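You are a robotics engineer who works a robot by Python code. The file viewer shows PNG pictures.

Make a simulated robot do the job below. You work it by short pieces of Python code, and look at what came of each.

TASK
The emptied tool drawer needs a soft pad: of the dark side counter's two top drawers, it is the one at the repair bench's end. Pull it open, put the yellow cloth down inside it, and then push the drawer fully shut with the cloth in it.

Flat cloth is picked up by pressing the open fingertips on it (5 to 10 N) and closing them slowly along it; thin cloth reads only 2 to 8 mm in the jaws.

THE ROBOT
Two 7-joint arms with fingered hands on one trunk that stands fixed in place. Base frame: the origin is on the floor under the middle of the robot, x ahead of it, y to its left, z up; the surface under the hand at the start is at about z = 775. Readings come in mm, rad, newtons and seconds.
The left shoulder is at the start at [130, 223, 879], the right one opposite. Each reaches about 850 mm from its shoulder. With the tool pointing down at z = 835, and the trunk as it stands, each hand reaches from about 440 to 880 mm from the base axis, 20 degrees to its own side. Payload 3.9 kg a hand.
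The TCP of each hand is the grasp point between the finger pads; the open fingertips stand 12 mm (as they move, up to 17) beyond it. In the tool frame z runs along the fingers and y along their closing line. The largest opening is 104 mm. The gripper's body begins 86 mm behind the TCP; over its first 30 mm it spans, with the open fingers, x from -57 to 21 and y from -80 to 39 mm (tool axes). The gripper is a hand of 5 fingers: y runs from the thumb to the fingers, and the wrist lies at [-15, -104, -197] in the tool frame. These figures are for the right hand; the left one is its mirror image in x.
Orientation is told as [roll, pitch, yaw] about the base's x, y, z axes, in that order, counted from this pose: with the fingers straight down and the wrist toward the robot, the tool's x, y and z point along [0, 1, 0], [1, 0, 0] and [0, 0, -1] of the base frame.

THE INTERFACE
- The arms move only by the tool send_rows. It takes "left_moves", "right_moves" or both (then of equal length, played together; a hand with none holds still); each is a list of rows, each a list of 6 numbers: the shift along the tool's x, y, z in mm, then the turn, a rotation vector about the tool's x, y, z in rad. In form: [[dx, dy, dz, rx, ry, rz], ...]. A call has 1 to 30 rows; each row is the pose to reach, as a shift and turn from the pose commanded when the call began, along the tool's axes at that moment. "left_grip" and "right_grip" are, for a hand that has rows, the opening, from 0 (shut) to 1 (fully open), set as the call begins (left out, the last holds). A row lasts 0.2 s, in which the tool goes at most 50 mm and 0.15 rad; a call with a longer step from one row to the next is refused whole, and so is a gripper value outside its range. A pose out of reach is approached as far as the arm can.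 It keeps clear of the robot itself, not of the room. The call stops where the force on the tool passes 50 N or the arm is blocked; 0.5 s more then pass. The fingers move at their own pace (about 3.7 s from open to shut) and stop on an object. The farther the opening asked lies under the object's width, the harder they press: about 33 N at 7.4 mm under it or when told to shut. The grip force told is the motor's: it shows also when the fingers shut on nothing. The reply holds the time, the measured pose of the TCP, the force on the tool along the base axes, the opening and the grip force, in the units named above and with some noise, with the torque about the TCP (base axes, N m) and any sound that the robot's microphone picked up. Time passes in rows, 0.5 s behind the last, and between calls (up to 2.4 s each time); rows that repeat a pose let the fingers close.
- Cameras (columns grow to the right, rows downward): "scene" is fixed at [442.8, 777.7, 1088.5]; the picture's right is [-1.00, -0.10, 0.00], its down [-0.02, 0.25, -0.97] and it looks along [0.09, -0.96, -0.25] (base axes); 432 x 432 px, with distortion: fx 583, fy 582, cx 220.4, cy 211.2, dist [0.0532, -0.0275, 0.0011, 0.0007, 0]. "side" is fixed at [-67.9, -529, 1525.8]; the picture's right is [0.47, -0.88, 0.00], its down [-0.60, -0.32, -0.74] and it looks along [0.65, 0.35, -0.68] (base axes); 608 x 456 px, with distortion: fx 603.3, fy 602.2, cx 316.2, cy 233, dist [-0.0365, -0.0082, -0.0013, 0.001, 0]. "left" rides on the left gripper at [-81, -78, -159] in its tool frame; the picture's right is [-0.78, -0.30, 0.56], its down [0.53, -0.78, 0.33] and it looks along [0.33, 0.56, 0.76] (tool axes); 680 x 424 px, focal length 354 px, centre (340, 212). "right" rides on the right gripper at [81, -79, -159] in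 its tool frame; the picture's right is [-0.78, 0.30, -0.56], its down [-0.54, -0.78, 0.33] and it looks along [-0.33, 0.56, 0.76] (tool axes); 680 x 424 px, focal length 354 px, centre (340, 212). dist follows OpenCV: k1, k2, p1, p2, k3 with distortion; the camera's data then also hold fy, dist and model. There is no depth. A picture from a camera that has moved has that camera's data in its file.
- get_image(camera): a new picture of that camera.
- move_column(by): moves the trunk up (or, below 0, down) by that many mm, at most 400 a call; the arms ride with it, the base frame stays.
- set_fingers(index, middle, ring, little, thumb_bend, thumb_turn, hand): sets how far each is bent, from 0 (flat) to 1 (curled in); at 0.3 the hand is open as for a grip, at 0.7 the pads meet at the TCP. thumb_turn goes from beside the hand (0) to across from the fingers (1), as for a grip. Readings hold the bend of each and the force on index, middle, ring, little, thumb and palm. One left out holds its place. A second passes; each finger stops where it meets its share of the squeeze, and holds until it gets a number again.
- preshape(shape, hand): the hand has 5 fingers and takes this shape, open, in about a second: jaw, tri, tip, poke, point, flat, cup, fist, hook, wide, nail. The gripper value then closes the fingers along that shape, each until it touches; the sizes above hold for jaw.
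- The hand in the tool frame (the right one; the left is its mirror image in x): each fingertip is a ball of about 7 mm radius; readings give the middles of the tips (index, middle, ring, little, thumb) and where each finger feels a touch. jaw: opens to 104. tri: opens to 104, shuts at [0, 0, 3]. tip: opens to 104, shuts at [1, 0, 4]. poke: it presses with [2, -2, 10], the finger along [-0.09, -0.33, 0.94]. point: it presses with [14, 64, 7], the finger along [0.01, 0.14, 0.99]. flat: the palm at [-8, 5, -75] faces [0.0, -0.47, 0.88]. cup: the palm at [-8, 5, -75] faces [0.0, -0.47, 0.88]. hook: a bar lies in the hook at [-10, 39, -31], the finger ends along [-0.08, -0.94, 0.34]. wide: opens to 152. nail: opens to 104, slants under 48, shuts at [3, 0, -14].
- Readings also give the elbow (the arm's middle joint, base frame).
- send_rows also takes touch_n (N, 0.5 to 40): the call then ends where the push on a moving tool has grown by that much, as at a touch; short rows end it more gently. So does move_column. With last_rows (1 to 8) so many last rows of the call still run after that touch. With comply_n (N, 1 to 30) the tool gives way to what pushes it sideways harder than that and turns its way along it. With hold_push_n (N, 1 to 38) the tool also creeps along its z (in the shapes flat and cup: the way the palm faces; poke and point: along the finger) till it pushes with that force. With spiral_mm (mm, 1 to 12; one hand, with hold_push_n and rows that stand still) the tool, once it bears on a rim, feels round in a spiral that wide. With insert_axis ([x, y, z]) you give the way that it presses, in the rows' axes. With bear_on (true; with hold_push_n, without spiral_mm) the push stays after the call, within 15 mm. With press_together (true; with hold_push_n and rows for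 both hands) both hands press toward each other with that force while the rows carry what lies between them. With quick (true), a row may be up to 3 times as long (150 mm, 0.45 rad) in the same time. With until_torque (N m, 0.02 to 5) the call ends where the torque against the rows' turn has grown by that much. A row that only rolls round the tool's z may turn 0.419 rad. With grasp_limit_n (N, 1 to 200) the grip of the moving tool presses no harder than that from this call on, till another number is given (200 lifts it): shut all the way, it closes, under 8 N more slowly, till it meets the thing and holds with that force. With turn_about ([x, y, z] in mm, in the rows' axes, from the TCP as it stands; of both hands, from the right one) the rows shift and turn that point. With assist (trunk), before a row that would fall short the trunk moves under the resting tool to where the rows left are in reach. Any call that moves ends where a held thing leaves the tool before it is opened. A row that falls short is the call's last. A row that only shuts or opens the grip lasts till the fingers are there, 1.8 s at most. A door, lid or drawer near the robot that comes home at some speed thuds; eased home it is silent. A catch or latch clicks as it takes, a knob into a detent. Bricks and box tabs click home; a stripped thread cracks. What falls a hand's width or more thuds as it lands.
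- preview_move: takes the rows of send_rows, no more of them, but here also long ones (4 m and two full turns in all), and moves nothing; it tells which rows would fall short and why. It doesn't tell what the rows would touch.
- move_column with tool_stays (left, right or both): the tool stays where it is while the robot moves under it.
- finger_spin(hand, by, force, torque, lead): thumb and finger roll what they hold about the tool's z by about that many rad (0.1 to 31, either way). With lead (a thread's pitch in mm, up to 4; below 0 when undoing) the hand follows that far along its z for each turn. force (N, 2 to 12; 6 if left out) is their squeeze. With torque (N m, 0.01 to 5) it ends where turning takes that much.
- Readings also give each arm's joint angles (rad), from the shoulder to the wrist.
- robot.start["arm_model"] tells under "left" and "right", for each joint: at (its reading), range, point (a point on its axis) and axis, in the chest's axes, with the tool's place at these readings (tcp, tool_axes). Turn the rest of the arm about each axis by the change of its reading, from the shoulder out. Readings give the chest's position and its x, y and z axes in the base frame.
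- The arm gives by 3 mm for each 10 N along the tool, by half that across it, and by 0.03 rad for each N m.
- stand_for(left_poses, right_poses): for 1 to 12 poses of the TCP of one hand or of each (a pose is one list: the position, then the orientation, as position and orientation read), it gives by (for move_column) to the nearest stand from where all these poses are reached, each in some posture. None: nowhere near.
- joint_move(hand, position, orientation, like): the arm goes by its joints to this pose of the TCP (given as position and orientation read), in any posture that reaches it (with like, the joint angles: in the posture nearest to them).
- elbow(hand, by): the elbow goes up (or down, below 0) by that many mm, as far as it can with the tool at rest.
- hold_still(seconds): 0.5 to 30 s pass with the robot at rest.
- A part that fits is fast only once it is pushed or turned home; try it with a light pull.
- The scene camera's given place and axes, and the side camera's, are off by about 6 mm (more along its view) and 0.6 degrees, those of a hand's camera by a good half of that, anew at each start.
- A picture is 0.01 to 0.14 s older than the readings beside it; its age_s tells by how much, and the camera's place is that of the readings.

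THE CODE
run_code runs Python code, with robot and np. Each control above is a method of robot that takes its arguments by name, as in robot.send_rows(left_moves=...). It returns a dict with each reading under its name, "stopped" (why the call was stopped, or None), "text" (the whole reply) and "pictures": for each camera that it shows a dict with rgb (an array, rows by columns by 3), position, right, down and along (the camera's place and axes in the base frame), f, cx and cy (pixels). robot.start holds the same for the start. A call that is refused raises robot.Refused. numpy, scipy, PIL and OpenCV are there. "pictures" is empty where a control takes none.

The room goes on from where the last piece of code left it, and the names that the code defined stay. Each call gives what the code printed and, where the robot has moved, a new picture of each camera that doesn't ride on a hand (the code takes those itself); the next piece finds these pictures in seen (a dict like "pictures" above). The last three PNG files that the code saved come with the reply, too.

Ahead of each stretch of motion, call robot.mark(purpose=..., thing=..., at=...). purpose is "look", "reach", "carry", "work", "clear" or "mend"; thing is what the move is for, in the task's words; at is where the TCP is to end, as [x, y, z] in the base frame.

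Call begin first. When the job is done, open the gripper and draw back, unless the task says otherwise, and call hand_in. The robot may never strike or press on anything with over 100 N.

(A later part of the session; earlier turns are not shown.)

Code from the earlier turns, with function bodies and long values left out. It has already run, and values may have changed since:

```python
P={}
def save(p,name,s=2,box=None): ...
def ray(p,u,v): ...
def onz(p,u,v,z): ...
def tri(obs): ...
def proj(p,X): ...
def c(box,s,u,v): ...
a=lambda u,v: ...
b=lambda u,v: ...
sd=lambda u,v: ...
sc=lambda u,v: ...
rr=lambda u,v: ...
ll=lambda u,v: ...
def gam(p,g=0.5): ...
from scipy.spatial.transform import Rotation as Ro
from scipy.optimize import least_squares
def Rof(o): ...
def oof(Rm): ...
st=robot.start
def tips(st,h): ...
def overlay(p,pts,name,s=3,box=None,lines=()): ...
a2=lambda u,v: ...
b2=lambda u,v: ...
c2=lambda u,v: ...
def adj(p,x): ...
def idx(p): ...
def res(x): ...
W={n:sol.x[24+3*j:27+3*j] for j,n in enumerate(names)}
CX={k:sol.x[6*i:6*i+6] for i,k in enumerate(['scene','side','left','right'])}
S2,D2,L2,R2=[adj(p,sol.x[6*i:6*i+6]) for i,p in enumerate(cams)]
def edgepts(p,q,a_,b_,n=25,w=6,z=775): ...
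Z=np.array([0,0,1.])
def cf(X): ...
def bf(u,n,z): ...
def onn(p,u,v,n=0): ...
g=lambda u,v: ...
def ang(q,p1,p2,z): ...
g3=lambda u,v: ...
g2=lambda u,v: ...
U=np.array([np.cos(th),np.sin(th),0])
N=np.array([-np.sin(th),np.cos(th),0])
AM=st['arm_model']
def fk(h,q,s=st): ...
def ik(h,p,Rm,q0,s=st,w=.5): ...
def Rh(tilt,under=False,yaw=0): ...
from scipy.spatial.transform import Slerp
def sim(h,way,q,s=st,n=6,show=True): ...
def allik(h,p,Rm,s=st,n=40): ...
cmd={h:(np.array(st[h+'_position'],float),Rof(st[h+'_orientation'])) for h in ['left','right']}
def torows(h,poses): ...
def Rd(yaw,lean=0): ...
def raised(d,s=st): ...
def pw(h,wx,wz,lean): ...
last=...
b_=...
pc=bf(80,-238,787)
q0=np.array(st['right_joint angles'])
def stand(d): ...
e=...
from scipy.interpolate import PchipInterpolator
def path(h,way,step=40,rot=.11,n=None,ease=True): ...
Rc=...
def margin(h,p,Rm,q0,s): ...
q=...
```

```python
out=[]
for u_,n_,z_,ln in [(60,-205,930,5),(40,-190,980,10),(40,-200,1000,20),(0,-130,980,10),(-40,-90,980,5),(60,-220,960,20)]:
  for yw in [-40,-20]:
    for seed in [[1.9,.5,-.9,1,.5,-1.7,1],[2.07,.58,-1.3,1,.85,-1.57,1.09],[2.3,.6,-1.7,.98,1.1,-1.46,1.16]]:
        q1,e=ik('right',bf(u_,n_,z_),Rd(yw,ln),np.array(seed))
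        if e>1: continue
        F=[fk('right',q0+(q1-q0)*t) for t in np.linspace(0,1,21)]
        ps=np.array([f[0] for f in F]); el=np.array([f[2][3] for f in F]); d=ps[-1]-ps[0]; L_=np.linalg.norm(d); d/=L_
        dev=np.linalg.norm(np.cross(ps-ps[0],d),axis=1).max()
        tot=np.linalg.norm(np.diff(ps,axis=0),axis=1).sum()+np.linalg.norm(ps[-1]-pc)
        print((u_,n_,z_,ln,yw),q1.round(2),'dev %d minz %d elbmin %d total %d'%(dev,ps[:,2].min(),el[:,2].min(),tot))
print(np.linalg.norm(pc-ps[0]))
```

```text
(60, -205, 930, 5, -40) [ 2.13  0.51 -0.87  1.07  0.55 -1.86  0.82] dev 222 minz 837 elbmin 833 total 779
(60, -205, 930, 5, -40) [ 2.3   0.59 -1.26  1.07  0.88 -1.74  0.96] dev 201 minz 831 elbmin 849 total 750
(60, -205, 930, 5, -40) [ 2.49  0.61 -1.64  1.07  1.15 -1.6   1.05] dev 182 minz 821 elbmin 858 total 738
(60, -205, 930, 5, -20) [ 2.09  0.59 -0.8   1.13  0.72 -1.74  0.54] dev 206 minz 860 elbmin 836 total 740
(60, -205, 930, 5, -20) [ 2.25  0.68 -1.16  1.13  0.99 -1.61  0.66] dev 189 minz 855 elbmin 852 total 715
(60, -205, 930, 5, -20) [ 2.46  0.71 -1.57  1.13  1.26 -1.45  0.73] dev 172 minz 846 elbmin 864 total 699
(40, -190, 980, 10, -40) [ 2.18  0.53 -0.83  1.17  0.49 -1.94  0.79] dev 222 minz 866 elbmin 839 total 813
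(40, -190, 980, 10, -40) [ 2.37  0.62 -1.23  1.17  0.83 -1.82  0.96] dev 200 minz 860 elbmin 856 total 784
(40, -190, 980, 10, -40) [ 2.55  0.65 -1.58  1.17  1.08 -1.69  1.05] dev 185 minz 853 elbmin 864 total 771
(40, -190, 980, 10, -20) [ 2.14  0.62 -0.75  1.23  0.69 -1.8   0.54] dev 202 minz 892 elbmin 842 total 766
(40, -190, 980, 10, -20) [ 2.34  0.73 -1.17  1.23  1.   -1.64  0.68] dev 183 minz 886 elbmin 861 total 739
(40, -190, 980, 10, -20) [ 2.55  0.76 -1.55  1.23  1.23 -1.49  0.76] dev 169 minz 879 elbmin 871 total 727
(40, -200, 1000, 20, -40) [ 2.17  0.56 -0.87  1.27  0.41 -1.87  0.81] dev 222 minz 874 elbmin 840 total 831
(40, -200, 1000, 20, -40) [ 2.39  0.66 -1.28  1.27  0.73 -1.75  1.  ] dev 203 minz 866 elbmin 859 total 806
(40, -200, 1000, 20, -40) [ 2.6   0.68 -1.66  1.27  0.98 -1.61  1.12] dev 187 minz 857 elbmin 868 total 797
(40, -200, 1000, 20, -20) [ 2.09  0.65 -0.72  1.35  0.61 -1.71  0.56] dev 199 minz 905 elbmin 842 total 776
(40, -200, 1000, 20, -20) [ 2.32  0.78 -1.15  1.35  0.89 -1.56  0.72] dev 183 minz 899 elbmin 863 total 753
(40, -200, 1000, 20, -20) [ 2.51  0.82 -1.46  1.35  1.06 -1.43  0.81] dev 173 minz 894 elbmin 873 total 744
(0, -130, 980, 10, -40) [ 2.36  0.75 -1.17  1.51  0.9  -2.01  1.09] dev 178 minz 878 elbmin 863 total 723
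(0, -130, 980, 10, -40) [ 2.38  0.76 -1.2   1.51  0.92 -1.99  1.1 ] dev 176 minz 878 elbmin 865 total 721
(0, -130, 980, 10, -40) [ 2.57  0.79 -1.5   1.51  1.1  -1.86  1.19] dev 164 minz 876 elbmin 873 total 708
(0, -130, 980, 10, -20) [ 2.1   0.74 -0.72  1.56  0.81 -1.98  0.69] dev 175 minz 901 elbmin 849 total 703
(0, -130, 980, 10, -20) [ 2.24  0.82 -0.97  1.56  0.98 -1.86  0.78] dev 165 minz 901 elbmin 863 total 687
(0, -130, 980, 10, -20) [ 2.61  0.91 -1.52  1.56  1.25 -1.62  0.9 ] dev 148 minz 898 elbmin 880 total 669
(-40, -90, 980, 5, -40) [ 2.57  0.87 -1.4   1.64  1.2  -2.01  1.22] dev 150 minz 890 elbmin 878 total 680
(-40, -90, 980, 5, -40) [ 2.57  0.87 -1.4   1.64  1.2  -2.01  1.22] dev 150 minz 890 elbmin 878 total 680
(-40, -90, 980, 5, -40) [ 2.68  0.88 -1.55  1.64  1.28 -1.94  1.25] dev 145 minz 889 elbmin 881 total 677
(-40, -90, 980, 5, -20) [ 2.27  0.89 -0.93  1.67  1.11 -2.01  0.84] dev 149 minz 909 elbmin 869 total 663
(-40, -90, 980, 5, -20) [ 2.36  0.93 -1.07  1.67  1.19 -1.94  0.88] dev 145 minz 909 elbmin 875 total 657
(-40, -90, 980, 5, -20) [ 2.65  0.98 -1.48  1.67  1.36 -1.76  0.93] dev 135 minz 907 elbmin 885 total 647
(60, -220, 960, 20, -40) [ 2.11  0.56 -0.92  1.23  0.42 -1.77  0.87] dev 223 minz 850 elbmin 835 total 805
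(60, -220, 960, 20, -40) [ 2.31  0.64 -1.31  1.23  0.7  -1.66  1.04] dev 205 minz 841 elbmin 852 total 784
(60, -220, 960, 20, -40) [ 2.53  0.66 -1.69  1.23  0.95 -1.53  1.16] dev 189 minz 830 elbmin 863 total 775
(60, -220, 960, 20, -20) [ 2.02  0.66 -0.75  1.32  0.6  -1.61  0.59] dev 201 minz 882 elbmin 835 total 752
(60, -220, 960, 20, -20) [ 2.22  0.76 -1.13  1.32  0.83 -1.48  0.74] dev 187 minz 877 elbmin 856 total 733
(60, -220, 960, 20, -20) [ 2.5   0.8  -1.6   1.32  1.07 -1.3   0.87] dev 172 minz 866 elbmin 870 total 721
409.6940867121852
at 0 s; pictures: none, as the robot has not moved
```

```python
out=[]
for u_,n_ in [(-70,-70),(-40,-100),(-10,-130),(-70,-120)]:
 for z_ in [900,930,960]:
  for yw,ln in [(-20,5),(-10,5),(0,5)]:
    for seed in [[2.07,.8,-1.,1.5,1.1,-1.7,.8],[2.3,.9,-1.3,1.5,1.3,-1.6,.9],[2.55,.9,-1.6,1.5,1.4,-1.5,.9]]:
        q1,e=ik('right',bf(u_,n_,z_),Rd(yw,ln),np.array(seed))
        if e>1: continue
        F=[fk('right',q0+(q1-q0)*t) for t in np.linspace(0,1,15)]
        ps=np.array([f[0] for f in F]); el=np.array([f[2][3] for f in F]); d=ps[-1]-ps[0]; L_=np.linalg.norm(d); d/=L_
        dev=np.linalg.norm(np.cross(ps-ps[0],d),axis=1).max()
        tot=np.linalg.norm(np.diff(ps,axis=0),axis=1).sum()+np.linalg.norm(ps[-1]-pc)
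        if z_-ps[:,2].min()<48: out.append((tot,(u_,n_,z_,ln,yw),q1.round(2),'dev %d minz %d elbmin %d'%(dev,ps[:,2].min(),el[:,2].min())))
for o in sorted(out,key=lambda o:o[0])[:25]: print(o)
print('tape',cf(onz(S2,*sc(535,478)[1:],775)),'sd',cf(onz(D2,*sd(1215,970)[1:],790)))
```

```text
(np.float64(550.3668476997677), (-70, -120, 900, 5, 0), array([ 2.03,  1.17, -0.88,  1.77,  1.32, -1.63,  0.5 ]), 'dev 115 minz 889 elbmin 874')
(np.float64(551.66311473735), (-70, -120, 900, 5, 0), array([ 2.3 ,  1.23, -1.24,  1.77,  1.41, -1.51,  0.52]), 'dev 115 minz 886 elbmin 885')
(np.float64(552.4303071476498), (-70, -70, 900, 5, 0), array([ 2.04,  1.19, -0.87,  1.94,  1.36, -1.69,  0.65]), 'dev 109 minz 889 elbmin 876')
(np.float64(553.5584295442633), (-70, -120, 900, 5, 0), array([ 2.56,  1.24, -1.56,  1.77,  1.48, -1.42,  0.54]), 'dev 114 minz 882 elbmin 889')
(np.float64(555.3110804969455), (-70, -70, 900, 5, 0), array([ 2.33,  1.25, -1.22,  1.94,  1.43, -1.57,  0.67]), 'dev 110 minz 887 elbmin 887')
(np.float64(558.3944551246177), (-70, -70, 900, 5, 0), array([ 2.6 ,  1.26, -1.54,  1.94,  1.49, -1.48,  0.68]), 'dev 111 minz 885 elbmin 890')
(np.float64(559.7424464424238), (-70, -120, 900, 5, -10), array([ 2.05,  1.14, -0.91,  1.81,  1.22, -1.71,  0.68]), 'dev 119 minz 883 elbmin 873')
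(np.float64(559.7546146532486), (-70, -120, 900, 5, -10), array([ 2.32,  1.2 , -1.26,  1.81,  1.31, -1.59,  0.72]), 'dev 118 minz 880 elbmin 885')
(np.float64(559.8970379649509), (-40, -100, 900, 5, 0), array([ 2.55,  1.17, -1.57,  1.8 ,  1.46, -1.42,  0.64]), 'dev 119 minz 880 elbmin 887')
(np.float64(560.8750080995178), (-70, -120, 900, 5, -10), array([ 2.58,  1.21, -1.59,  1.81,  1.38, -1.49,  0.74]), 'dev 117 minz 877 elbmin 888')
(np.float64(560.9386673975415), (-40, -100, 900, 5, 0), array([ 2.3 ,  1.16, -1.25,  1.8 ,  1.38, -1.53,  0.62]), 'dev 121 minz 882 elbmin 882')
(np.float64(563.2143359192517), (-40, -100, 900, 5, 0), array([ 2.04,  1.09, -0.9 ,  1.8 ,  1.28, -1.66,  0.59]), 'dev 123 minz 884 elbmin 869')
(np.float64(563.7865887207685), (-70, -70, 900, 5, -10), array([ 2.07,  1.15, -0.9 ,  1.97,  1.26, -1.79,  0.83]), 'dev 115 minz 883 elbmin 875')
(np.float64(564.3586105131718), (-70, -70, 900, 5, -10), array([ 2.35,  1.21, -1.24,  1.97,  1.35, -1.66,  0.86]), 'dev 115 minz 882 elbmin 886')
(np.float64(565.8151511598674), (-70, -70, 900, 5, -10), array([ 2.61,  1.23, -1.56,  1.97,  1.4 , -1.57,  0.88]), 'dev 114 minz 880 elbmin 889')
(np.float64(567.9197884920814), (-40, -100, 900, 5, -10), array([ 2.58,  1.14, -1.59,  1.83,  1.37, -1.5 ,  0.84]), 'dev 122 minz 874 elbmin 887')
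(np.float64(568.5188177781499), (-10, -130, 900, 5, 0), array([ 2.51,  1.08, -1.58,  1.65,  1.44, -1.37,  0.58]), 'dev 129 minz 874 elbmin 883')
(np.float64(570.0189501567318), (-40, -100, 900, 5, -10), array([ 2.33,  1.12, -1.27,  1.83,  1.29, -1.62,  0.81]), 'dev 126 minz 877 elbmin 882')
(np.float64(570.1345839061414), (-70, -70, 930, 5, 0), array([ 2.11,  1.13, -0.85,  1.87,  1.36, -1.77,  0.62]), 'dev 115 minz 907 elbmin 877')
(np.float64(570.1514033053105), (-70, -120, 900, 5, -20), array([ 2.34,  1.16, -1.29,  1.83,  1.23, -1.69,  0.9 ]), 'dev 123 minz 874 elbmin 884')
(np.float64(570.2438795006738), (-70, -120, 900, 5, -20), array([ 2.6 ,  1.17, -1.61,  1.83,  1.31, -1.58,  0.94]), 'dev 119 minz 870 elbmin 888')
(np.float64(570.2704236288882), (-70, -70, 930, 5, 0), array([ 2.38,  1.2 , -1.19,  1.87,  1.45, -1.64,  0.64]), 'dev 114 minz 906 elbmin 887')
(np.float64(570.492924094203), (-70, -120, 930, 5, 0), array([ 2.35,  1.18, -1.21,  1.7 ,  1.42, -1.58,  0.5 ]), 'dev 120 minz 904 elbmin 885')
(np.float64(571.392966565579), (-70, -120, 930, 5, 0), array([ 2.6 ,  1.2 , -1.53,  1.7 ,  1.51, -1.48,  0.51]), 'dev 118 minz 900 elbmin 889')
(np.float64(571.784336705563), (-70, -120, 930, 5, 0), array([ 2.1 ,  1.12, -0.86,  1.7 ,  1.32, -1.71,  0.47]), 'dev 121 minz 907 elbmin 875')
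tape [-266.675 -359.236  775.   ] sd [-357.927 -172.937  790.   ]
at 0 s; pictures: none, as the robot has not moved
```

```python
def show(r,hs=('left','right')):
    print('t',r.get('time_s'),'stopped',r['stopped'],'chest',r.get('chest position'),np.round(r['chest axes'][0],3) if 'chest axes' in r else '')
    for h in hs:
        print(h,'tcp',cf(r[h+'_position']).round(1),'ori',np.degrees(r[h+'_orientation']).round(1),'F(u,n,z)',np.round([np.dot(r[h+'_contact_force'],v) for v in (U,N,Z)],1),'gap',r[h+'_finger_gap'],'gf',r[h+'_gripper_force'],r[h+'_finger forces'])
        print('    q',r[h+'_joint angles'],'elb',cf(r[h+'_elbow']).round())
    ex={k:v for k,v in r.items() if k not in st}
    if ex: print(ex)
def sync(r,hs=('left','right')):
    for h in hs: cmd[h]=(np.array(r[h+'_position'],float),Rof(r[h+'_orientation']))
def play(h,ps,**kw):
    r=robot.send_rows(**{h+'_moves':torows(h,ps)},**kw)
    cmd[h]=ps[-1]
    if r['stopped'] or any(k in kw for k in ('hold_push_n','comply_n','touch_n')): sync(r,[h])
    show(r,[h]); return r
fl=lambda v:[float(x) for x in v]
Rc=Rd(-41.6,1.2); pc=bf(78,-238,787)
robot.mark(purpose='reach',thing='yellow cloth',at=fl(pc))
p,Rm=bf(-50,-115,905),Rd(-8,5)
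q1,e=ik('right',p,Rm,np.array([2.3,1.16,-1.25,1.8,1.35,-1.57,.7]))
r=robot.joint_move(hand='right',position=fl(p),orientation=fl(oof(Rm)),like=fl(q1))
cmd['right']=(p,Rm); show(r)
def pic(cn):
    p=robot.get_image(camera=cn)['pictures'][cn]
    if cn in('scene','side'): return adj(p,CX[cn])
    A=np.array([p[k] for k in ('right','down','along')]).T@np.array([P[cn][k] for k in ('right','down','along')])
    return adj(p,np.concatenate([A@CX[cn][:3],A@CX[cn][3:]]))
R3=pic('right'); overlay(R3,[W[k] for k in ['cNL','cNR','cFL','cFR']]+[pc-[0,0,10]],'a.png',1.6)
```

```text
t 4.3 stopped None chest [97.3, -1.1, 895.0] [ 0.903  0.001 -0.43 ]
left tcp [202.3 147.  981. ] ori [0.1 0.2 0.1] F(u,n,z) [0.2 0.6 0.6] gap 103.8 gf 0.2 [0.1, 0.0, 0.1, 0.0, 0.0, 0.1]
    q [2.335, 0.15, -0.984, 1.415, 1.129, -2.018, 1.068] elb [270. 431. 993.]
right tcp [ -50.5 -114.1  906.6] ori [ 0.  -5.  -8.2] F(u,n,z) [-0.4  0.4 -0.9] gap 103.6 gf 0.1 [0.0, 0.2, 0.0, 0.0, 0.1, 0.1]
    q [2.265, 1.138, -1.171, 1.796, 1.293, -1.632, 0.721] elb [-386.    5.  924.]
at 4 s; pictures: scene, side, a.png
```

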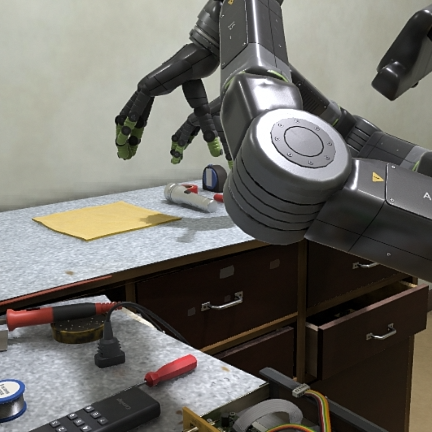

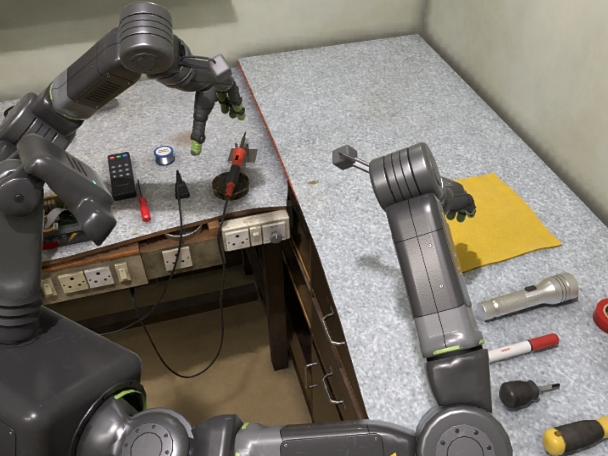

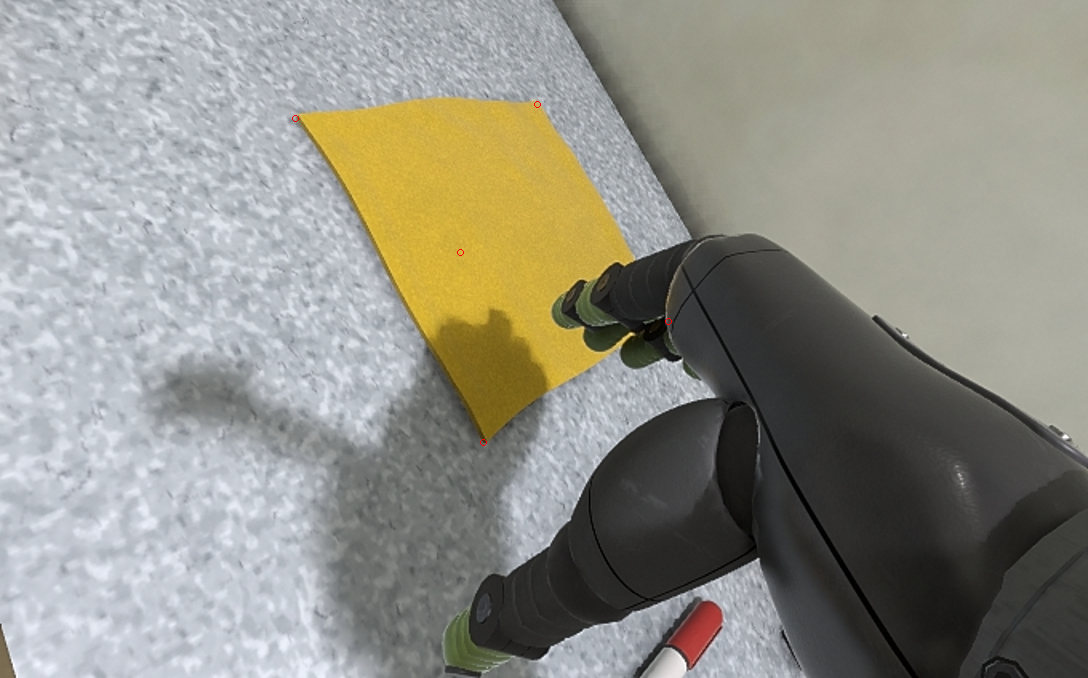

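```python
print([cf(onz(R3,*c((0,0),1.6,*uv),778)).round() for uv in [(350,195),(385,260),(420,325)]])
pc=bf(78,-240,787)
ps=path('right',[(bf(55,-218,850),Rd(-35,2)),(pc+[0,0,19],Rc)])
pv=robot.preview_move(right_moves=torows('right',ps+[(pc-[0,0,4],Rc)]))['text']; print(len(ps),pv)
if pv.startswith('every'):
    r=play('right',ps,right_grip=.75); print(cf(tips(r,'right')))
    save(pic('right'),'a.png',1.6)
```

```text
[array([ 129., -181.,  778.]), array([  83., -182.,  778.]), array([  38., -183.,  778.])]
8 every row is in reach
right fingertips at the last pose, as now bent (base frame): [[823.0, -390.0, 781.0], [813.0, -403.0, 780.0], [801.0, -416.0, 784.0], [790.0, -426.0, 803.0], [732.0, -317.0, 780.0]]
t 6.6 stopped None chest [98.8, -0.6, 894.5] [ 0.902  0.001 -0.432]
right tcp [  78.2 -240.1  807.4] ori [ -0.2  -1.3 -41.2] F(u,n,z) [ 0.8 -0.9 -0.5] gap 77.9 gf 0.0 [0.0, 0.0, 0.1, 0.1, 0.1, 0.0]
    q [2.142, 0.606, -1.358, 1.025, 0.909, -1.557, 1.054] elb [-208.   -5.  918.]
{"right joints allow a turn about the tool's z of": [0.698, -1.396]}
[[  87.383 -285.268  805.085]
 [  70.332 -286.636  803.541]
 [  53.836 -288.519  808.81 ]
 [  38.224 -291.258  822.598]
 [  73.992 -193.848  804.381]]
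at 7 s; pictures: scene, side, a.png
```

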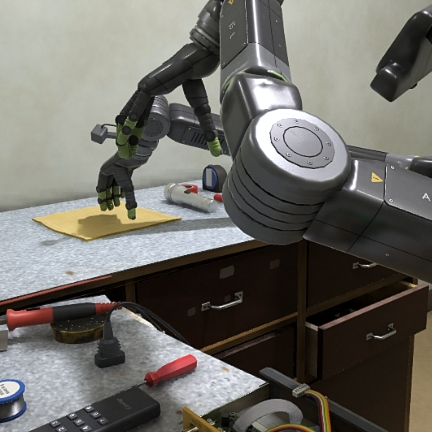

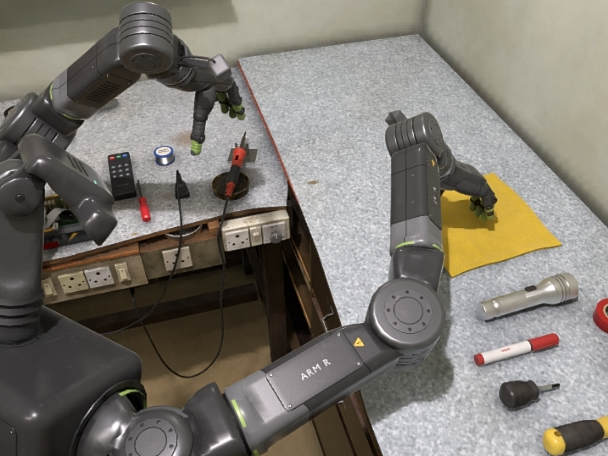

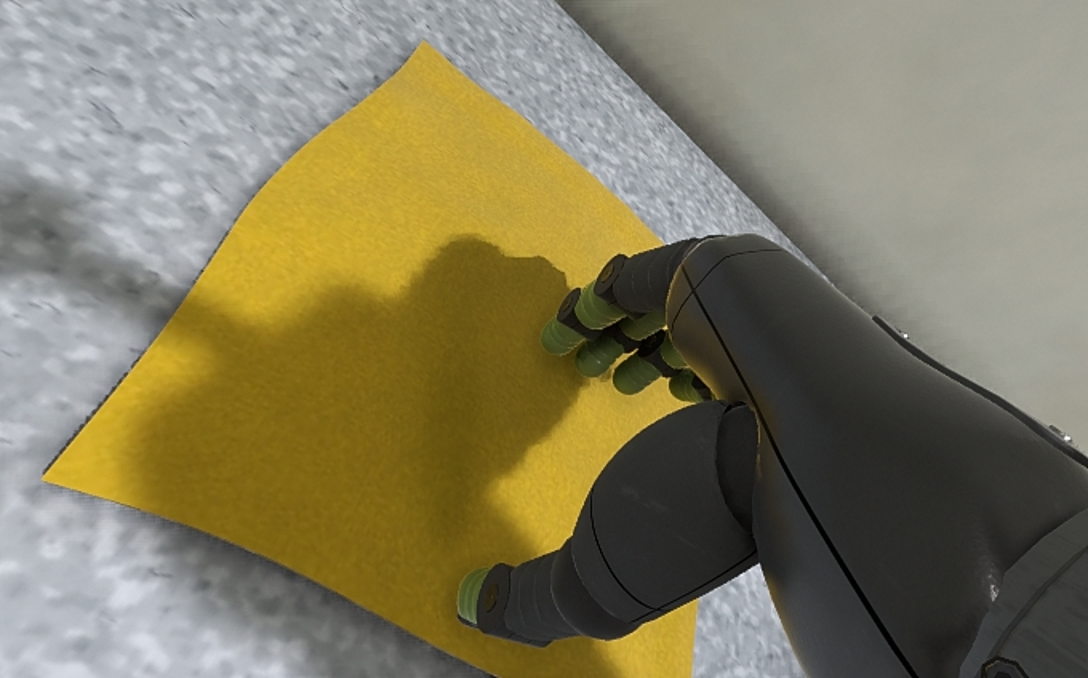

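```python
ps=[(bf(78,-240-min(4,1.0*i),806-3*i),Rc) for i in range(1,10)]
r=play('right',ps,touch_n=4); print(cf(tips(r,'right')))
```

```text
t 8.7 stopped stopped in row 8 (right hand): the force on the tool changed by as much as was asked; the commanded pose now lies on the row's line, as far along as the tool got chest [98.8, -0.4, 894.4] [ 0.902  0.    -0.432]
right tcp [  78.2 -243.9  789.4] ori [ -0.1  -1.  -41.8] F(u,n,z) [0.1 0.8 0.8] gap 77.1 gf 0.1 [0.1, 0.0, 0.0, 0.1, 0.1, 0.1]
    q [2.108, 0.607, -1.353, 1.019, 0.895, -1.532, 1.065] elb [-209.   -6.  908.]
{"right joints allow a turn about the tool's z of": [0.698, -1.396], 'stopped in row 8 (right hand)': "the force on the tool changed by as much as was asked; the commanded pose now lies on the row's line, as far along as the tool got"}
[[  86.888 -289.172  786.863]
 [  69.824 -290.346  785.301]
 [  53.305 -292.074  790.549]
 [  37.654 -294.711  804.312]
 [  74.502 -197.609  786.612]]
at 9 s; pictures: scene, side
```

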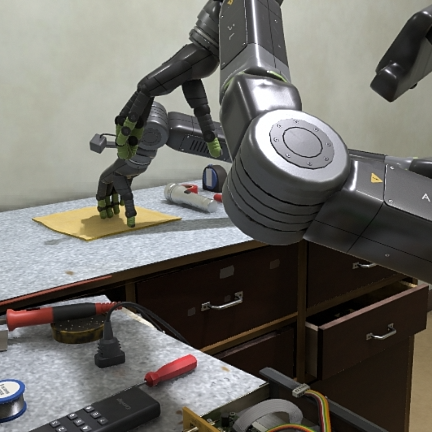

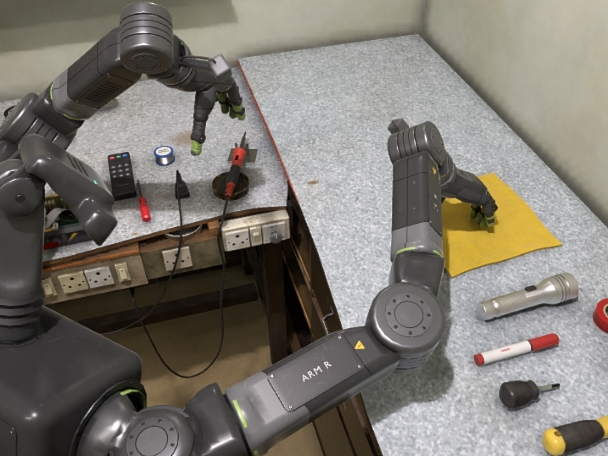

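```python
r=play('right',[cmd['right']]*4,hold_push_n=7,bear_on=True)
if r['right_contact_force'][2]>3.5:
    r=play('right',[cmd['right']]*16,hold_push_n=7,right_grip=0)
    print(cf(tips(r,'right')))
save(pic('right'),'a.png',1.6); save(pic('scene'),'b.png',5,(10,140,210,260))
```

```text
t 9.9 stopped None chest [98.3, -0.6, 896.2] [ 0.902  0.    -0.431]
right tcp [  77.9 -243.8  789.6] ori [  0.   -1.  -41.8] F(u,n,z) [-0.4 -0.8  7.3] gap 79.4 gf 0.0 [0.0, 0.1, 0.1, 0.0, 0.0, 0.1]
    q [2.105, 0.607, -1.351, 1.016, 0.895, -1.529, 1.063] elb [-208.   -8.  906.]
{'left_mean force': [-0.09, 0.19, 0.01], 'right_mean force': [0.21, -0.35, 5.01], 'right_still pressing with': 7, "right joints allow a turn about the tool's z of": [0.698, -1.396]}
t 16.9 stopped None chest [98.4, -0.7, 896.1] [ 0.902  0.    -0.431]
right tcp [  78.  -243.2  790.3] ori [ -0.1  -1.3 -41.8] F(u,n,z) [-0.3 -0.4  7.1] gap 0.3 gf 33.0 [0.0, 0.1, 0.0, 0.0, 0.0, 0.0]
    q [2.105, 0.609, -1.349, 1.023, 0.89, -1.532, 1.068] elb [-206.   -8.  909.]
{'left_mean force': [-0.07, -0.01, 0.1], 'right_mean force': [-1.01, -0.12, 6.99], "right joints allow a turn about the tool's z of": [0.698, -1.396]}
[[  84.794 -247.181  786.193]
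 [  69.295 -247.629  786.7  ]
 [  51.428 -245.05   789.436]
 [  35.216 -246.844  802.776]
 [  78.699 -231.185  786.424]]
at 17 s; pictures: scene, side, a.png, b.png
```

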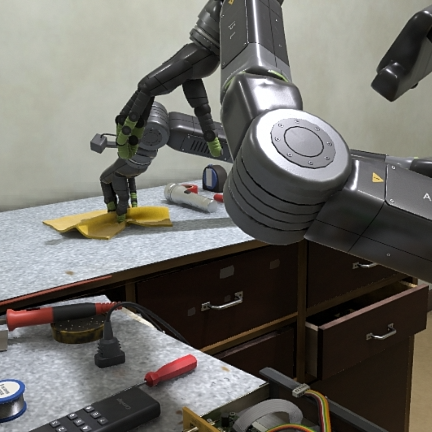

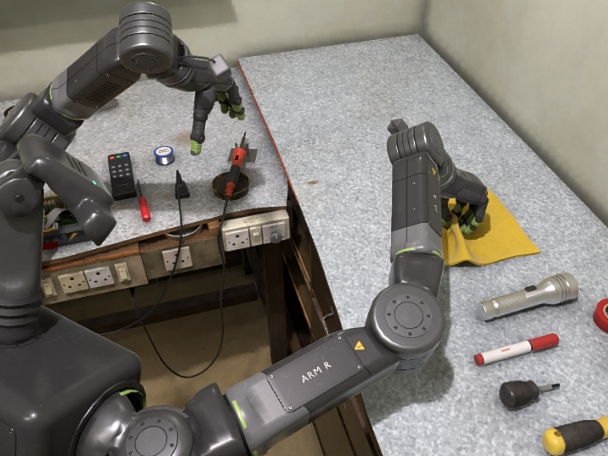

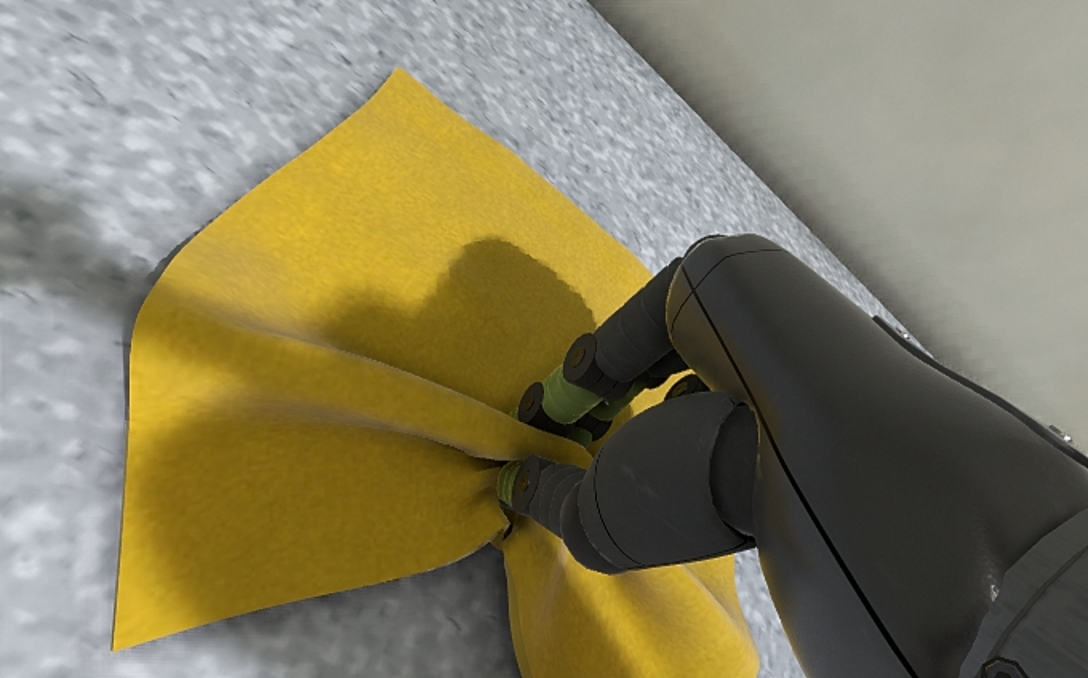

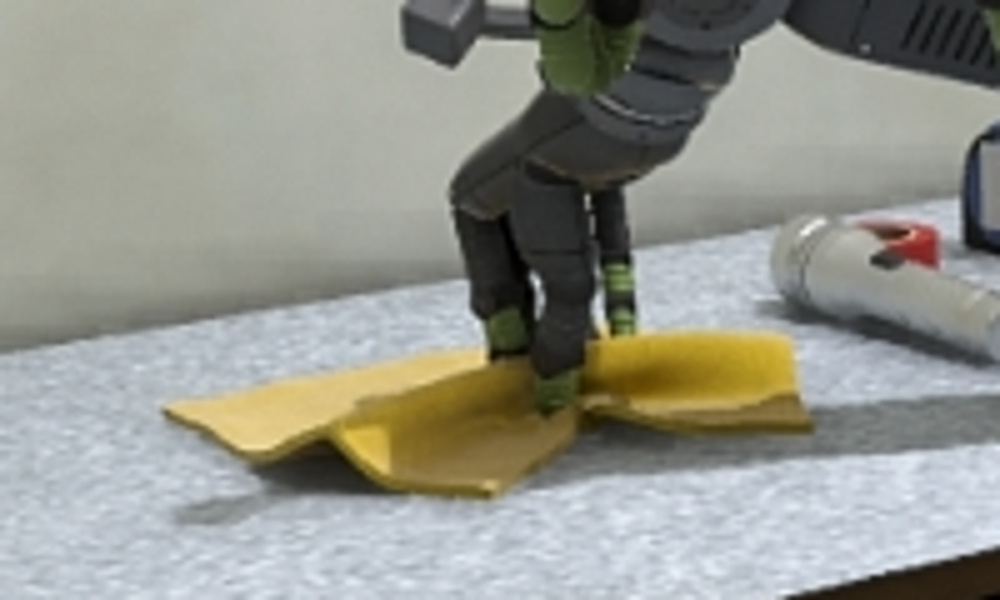

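```python
pw_=bf(15,-125,965)
robot.mark(purpose='carry',thing='yellow cloth',at=fl(pw_))
ps=path('right',[(bf(76,-236,845),Rd(-41.6,3)),(bf(55,-195,925),Rd(-42,7)),(pw_,Rd(-43,10))],step=25)
pv=robot.preview_move(right_moves=torows('right',ps))['text']; print(len(ps),pv)
if pv.startswith('every'):
    r=play('right',ps)
    save(pic('right'),'a.png',1.6); save(pic('scene'),'b.png',4,(30,60,270,260))
```

```text
12 every row is in reach
right fingertips at the last pose, as now bent (base frame): [[659.0, -319.0, 957.0], [648.0, -330.0, 957.0], [633.0, -341.0, 959.0], [621.0, -352.0, 972.0], [643.0, -312.0, 955.0]]
t 19.8 stopped None chest [99.2, -1.2, 893.3] [ 0.901  0.001 -0.433]
right tcp [  15.2 -128.1  959.9] ori [  0.1  -9.5 -42.6] F(u,n,z) [-0.8 -1.3 -0.5] gap 0.3 gf 32.8 [0.0, 0.1, 0.0, 0.1, 0.0, 0.0]
    q [2.491, 0.752, -1.417, 1.522, 1.04, -1.929, 1.248] elb [-273.    4.  996.]
{"right joints allow a turn about the tool's z of": [1.222, -2.443]}
at 20 s; pictures: scene, side, a.png, b.png
```

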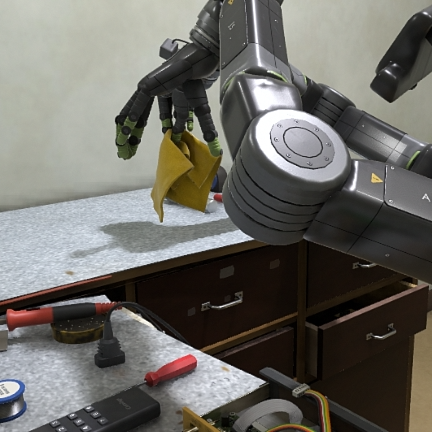

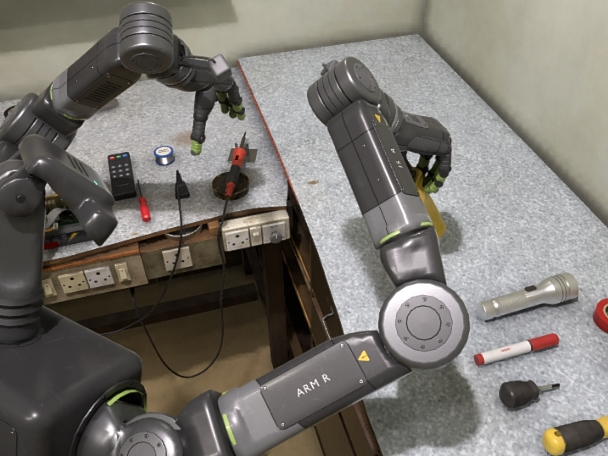

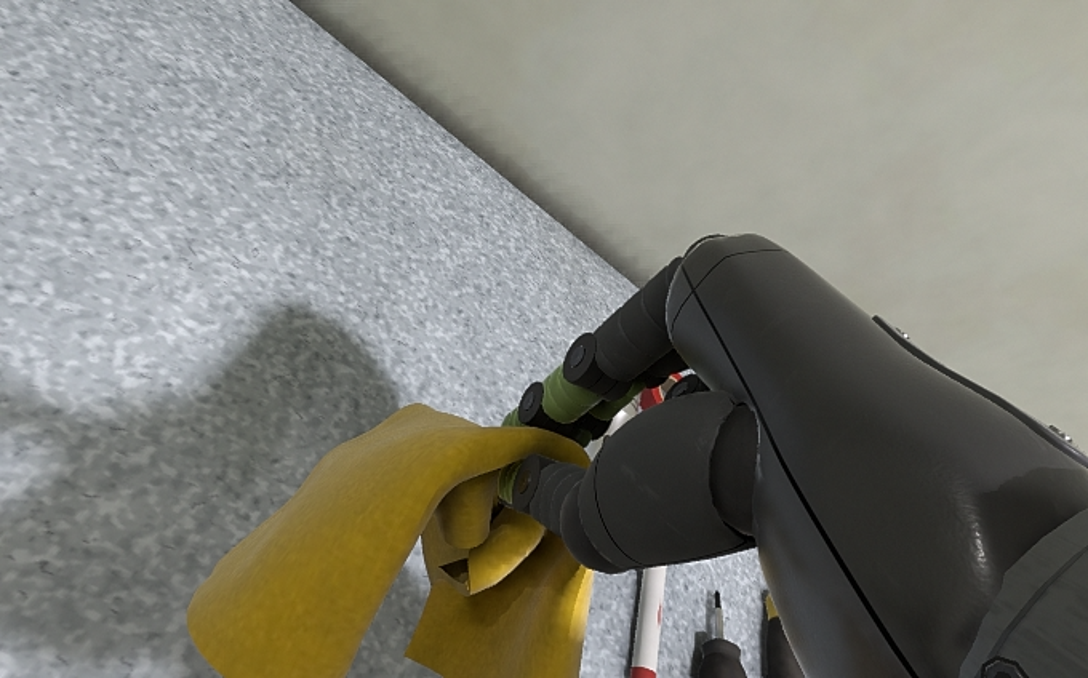

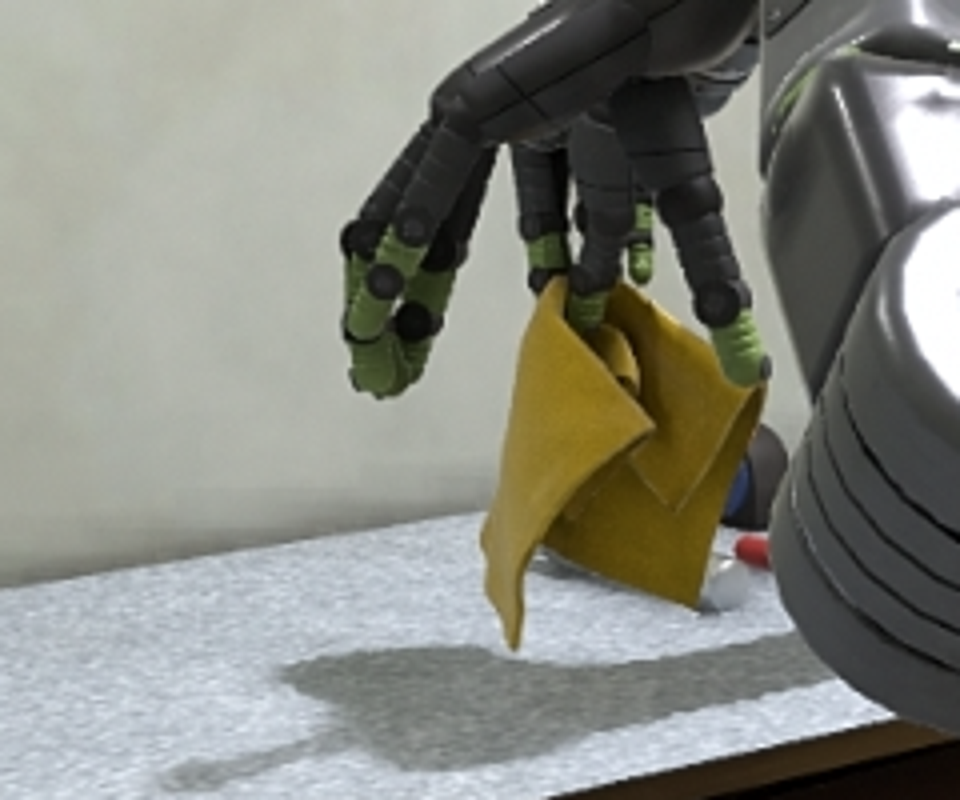

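```python
ph=bf(0,23,660)
robot.mark(purpose='reach',thing='handle of the top drawer at the bench end',at=fl(ph))
r=robot.move_column(by=190,tool_stays='both'); show(r); cur=r
print(cf(fk('left',r['left_joint angles'],r)[2]))
q=sim('left',[(bf(60,130,830),Rd(-30,35)),(bf(-8,80,700),Rh(35)),(bf(-8,22,660),Rh(35)),(bf(-8,150,660),Rh(35)),(bf(-8,290,660),Rh(35))],np.array(r['left_joint angles']),r)
```

```text
t 23.7 stopped None chest [2.1, -2.2, 1110.4] [ 0.995  0.    -0.102]
left tcp [202.4 146.9 980. ] ori [0.1 0.2 0.1] F(u,n,z) [-0.1  0.2  0.3] gap 103.8 gf 0.0 [0.0, 0.1, 0.1, 0.0, 0.0, 0.1]
    q [1.639, 0.255, -1.293, 1.475, 0.915, -1.574, 1.126] elb [ 238.  509. 1100.]
right tcp [  15.8 -127.   960.1] ori [ -0.1 -10.  -42.6] F(u,n,z) [-0.6 -0.9  0.8] gap 0.3 gf 32.7 [0.1, 0.0, 0.0, 0.0, 0.0, 0.0]
    q [1.81, 0.714, -1.691, 1.44, 0.859, -1.482, 1.51] elb [-310.   52. 1136.]
[[ -83.284  640.619 1106.282]
 [ -34.086  689.708 1106.216]
 [  50.669  640.01  1103.299]
 [ 238.694  507.244 1101.724]
 [ 218.482  413.636 1126.106]
 [ 136.999  232.752 1180.235]
 [ 160.38   209.242 1136.334]]
   [ 60. 130. 830.] err 0.0 0.0 [ 1.19  0.32 -1.62  1.87 -0.17 -1.06  1.45] elb [224. 551. 958.] wr [ 23. 326. 932.]
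   [ -8.  80. 700.] err 0.0 0.0 [ 0.9   0.09 -1.78  1.19 -1.33 -0.75  2.35] elb [137. 532. 875.] wr [  7. 301. 728.]
   [ -8.  22. 660.] err 0.0 0.0 [ 0.89 -0.21 -1.9   0.61 -1.53 -0.75  2.78] elb [ 60. 472. 880.] wr [  7. 243. 688.]
   [ -8. 150. 660.] err 0.0 0.0 [ 0.83  0.21 -1.86  1.29 -1.42 -0.87  2.38] elb [150. 576. 860.] wr [  7. 371. 688.]
   [ -8. 290. 660.] err 0.0 0.0 [ 0.73  0.52 -1.96  1.65 -1.54 -1.02  2.28] elb [189. 676. 866.] wr [  7. 511. 688.]
at 24 s; pictures: scene, side
```

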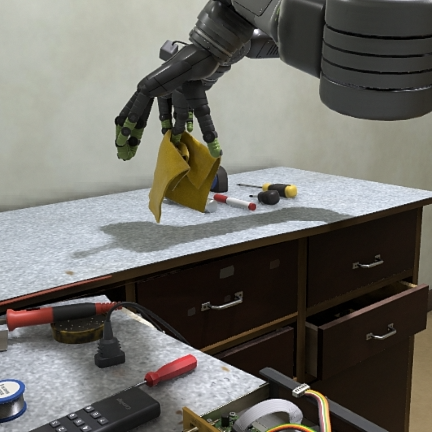

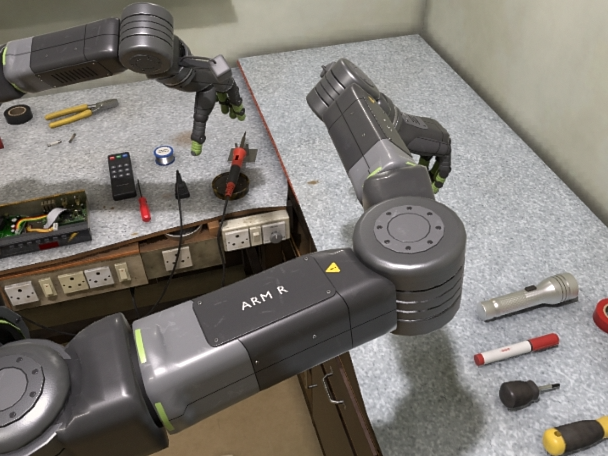

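```python
print(robot.preview_move(left_moves=[[0]*6],right_moves=[[0]*6])['text']); print(tips(r,'left'),tips(r,'right'))
for tl in [33,38]:
    Rg=Rh(tl); zt=Rg[:,2]; pg=bf(-10,22.5,660)+2*zt
    ps=path('left',[(bf(85,135,865),Rd(-22,25)),(bf(5,100,745),Rd(-41,90-tl-4)),(pg-55*zt,Rg)])
    print(tl,len(ps),robot.preview_move(left_moves=torows('left',ps+[(pg-25*zt,Rg),(pg+5*zt,Rg)]+[(pg+N*d,Rg) for d in range(40,321,40)]))['text'])
    q=sim('left',ps+[(pg,Rg)],np.array(r['left_joint angles']),r,n=1)
D3=pic('side'); S3=pic('scene'); save(D3,'a.png',5,(0,170,200,330)); save(S3,'b.png',4,(170,340,432,432))
```

```text
every row is in reach
left fingertips at the last pose, as now bent (base frame): [[647.0, 1.0, 979.0], [647.0, 18.0, 978.0], [648.0, 35.0, 982.0], [645.0, 50.0, 1001.0], [530.0, 7.0, 980.0]]
right fingertips at the last pose, as now bent (base frame): [[660.0, -319.0, 957.0], [649.0, -331.0, 957.0], [633.0, -341.0, 960.0], [621.0, -352.0, 973.0], [644.0, -313.0, 956.0]]
[[648.098   0.419 976.763]
 [649.261  17.022 975.775]
 [650.241  34.121 979.288]
 [647.089  49.595 999.116]
 [531.196   5.583 979.036]] [[ 660.022 -318.412  956.093]
 [ 649.377 -329.273  955.923]
 [ 634.286 -339.841  959.309]
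 [ 622.429 -351.064  972.632]
 [ 645.071 -312.26   955.159]]
33 16 every row is in reach
left fingertips at the last pose, as now bent (base frame): [[322.0, -35.0, 706.0], [335.0, -24.0, 707.0], [345.0, -10.0, 710.0], [343.0, 13.0, 718.0], [281.0, 15.0, 609.0]]
   [191. 147. 971.] err 0.0 0.0 [ 1.61  0.27 -1.31  1.53  0.87 -1.54  1.15] elb [ 241.  510. 1093.] wr [ 126.  239. 1165.]
   [176. 147. 959.] err 0.0 0.0 [ 1.58  0.28 -1.33  1.61  0.81 -1.51  1.19] elb [ 242.  515. 1083.] wr [ 111.  249. 1146.]
   [160. 146. 944.] err 0.0 0.0 [ 1.55  0.29 -1.36  1.69  0.73 -1.47  1.23] elb [ 244.  518. 1070.] wr [  94.  260. 1124.]
   [141. 145. 927.] err 0.0 0.0 [ 1.5   0.3  -1.4   1.77  0.63 -1.43  1.27] elb [ 243.  522. 1056.] wr [  76.  272. 1098.]
   [123. 143. 908.] err 0.0 0.0 [ 1.46  0.3  -1.45  1.83  0.51 -1.38  1.31] elb [ 242.  524. 1041.] wr [  59.  284. 1069.]
   [104. 140. 888.] err 0.0 0.0 [ 1.4   0.3  -1.5   1.86  0.37 -1.32  1.35] elb [ 238.  527. 1024.] wr [  43.  295. 1037.]
   [ 87. 136. 867.] err 0.0 0.0 [ 1.35  0.29 -1.56  1.88  0.21 -1.26  1.38] elb [ 234.  529. 1005.] wr [  30.  304. 1003.]
   [ 70. 131. 846.] err 0.0 0.0 [ 1.28  0.29 -1.61  1.87  0.03 -1.18  1.44] elb [228. 534. 983.] wr [ 22. 313. 967.]
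   [ 55. 126. 827.] err 0.0 0.0 [ 1.2   0.29 -1.65  1.85 -0.16 -1.09  1.5 ] elb [220. 541. 961.] wr [ 15. 321. 930.]
   [ 41. 122. 807.] err 0.0 0.0 [ 1.13  0.29 -1.68  1.8  -0.36 -1.01  1.59] elb [211. 548. 940.] wr [ 10. 326. 893.]
   [ 27. 116. 787.] err 0.0 0.0 [ 1.06  0.27 -1.71  1.72 -0.58 -0.92  1.7 ] elb [199. 553. 921.] wr [  7. 328. 855.]
   [ 16. 109. 767.] err 0.0 0.0 [ 1.    0.24 -1.73  1.61 -0.8  -0.85  1.84] elb [186. 554. 904.] wr [  5. 327. 819.]
   [  6. 101. 746.] err 0.0 0.0 [ 0.97  0.2  -1.76  1.48 -1.02 -0.81  2.03] elb [172. 549. 893.] wr [  5. 321. 783.]
   [ -2.  90. 725.] err 0.0 0.0 [ 0.95  0.14 -1.79  1.35 -1.16 -0.8   2.19] elb [156. 538. 886.] wr [  4. 311. 755.]
   [ -7.  77. 705.] err 0.0 0.0 [ 0.93  0.07 -1.83  1.19 -1.28 -0.81  2.35] elb [139. 524. 882.] wr [  4. 299. 729.]
   [-10.  67. 689.] err 0.0 0.0 [ 0.92  0.01 -1.87  1.05 -1.37 -0.82  2.49] elb [122. 511. 879.] wr [  5. 289. 709.]
   [-10.  21. 659.] err 0.0 0.0 [ 0.89 -0.26 -1.99  0.52 -1.51 -0.82  2.86] elb [ 47. 465. 881.] wr [  5. 243. 679.]
38 15 every row is in reach
left fingertips at the last pose, as now bent (base frame): [[324.0, -38.0, 703.0], [338.0, -27.0, 703.0], [348.0, -13.0, 707.0], [346.0, 10.0, 716.0], [277.0, 18.0, 611.0]]
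   [191. 147. 972.] err 0.0 0.0 [ 1.61  0.27 -1.31  1.53  0.87 -1.55  1.15] elb [ 241.  511. 1093.] wr [ 127.  239. 1165.]
   [176. 147. 959.] err 0.0 0.0 [ 1.58  0.28 -1.33  1.61  0.81 -1.51  1.19] elb [ 243.  515. 1083.] wr [ 111.  250. 1147.]
   [160. 147. 944.] err 0.0 0.0 [ 1.55  0.29 -1.36  1.7   0.73 -1.47  1.23] elb [ 244.  519. 1071.] wr [  94.  262. 1124.]
   [141. 145. 927.] err 0.0 0.0 [ 1.5   0.3  -1.4   1.77  0.63 -1.43  1.27] elb [ 244.  523. 1056.] wr [  76.  274. 1098.]
   [122. 143. 908.] err 0.0 0.0 [ 1.45  0.3  -1.45  1.83  0.5  -1.37  1.31] elb [ 242.  525. 1040.] wr [  58.  286. 1067.]
   [103. 140. 886.] err 0.0 0.0 [ 1.4   0.3  -1.51  1.87  0.35 -1.32  1.35] elb [ 238.  527. 1022.] wr [  42.  297. 1034.]
   [ 84. 135. 864.] err 0.0 0.0 [ 1.34  0.29 -1.57  1.88  0.19 -1.25  1.38] elb [ 233.  529. 1002.] wr [ 29. 305. 998.]
   [ 66. 130. 841.] err 0.0 0.0 [ 1.26  0.29 -1.62  1.87  0.01 -1.16  1.44] elb [226. 535. 979.] wr [ 20. 314. 960.]
   [ 49. 125. 818.] err 0.0 0.0 [ 1.19  0.29 -1.66  1.83 -0.19 -1.06  1.51] elb [218. 541. 956.] wr [ 14. 320. 921.]
   [ 33. 119. 795.] err 0.0 0.0 [ 1.11  0.27 -1.69  1.76 -0.39 -0.96  1.59] elb [206. 547. 935.] wr [  9. 323. 881.]
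   [ 19. 111. 771.] err 0.0 0.0 [ 1.04  0.25 -1.71  1.67 -0.6  -0.86  1.7 ] elb [193. 550. 915.] wr [  6. 323. 843.]
   [  7. 102. 749.] err 0.0 0.0 [ 0.99  0.22 -1.72  1.55 -0.82 -0.78  1.86] elb [178. 549. 899.] wr [  5. 318. 806.]
   [ -2.  90. 728.] err 0.0 0.0 [ 0.95  0.16 -1.74  1.41 -0.99 -0.73  2.01] elb [162. 541. 889.] wr [  3. 308. 777.]
   [ -7.  76. 708.] err 0.0 0.0 [ 0.94  0.1  -1.76  1.27 -1.14 -0.71  2.18] elb [145. 529. 884.] wr [  4. 295. 752.]
   [-10.  64. 693.] err 0.0 0.0 [ 0.93  0.04 -1.8   1.13 -1.26 -0.7   2.33] elb [130. 516. 882.] wr [  5. 284. 732.]
   [-10.  21. 659.] err 0.0 0.0 [ 0.92 -0.2  -1.91  0.67 -1.42 -0.7   2.7 ] elb [ 69. 470. 885.] wr [  5. 241. 698.]
at 24 s; pictures: scene, side, a.png, b.png
```

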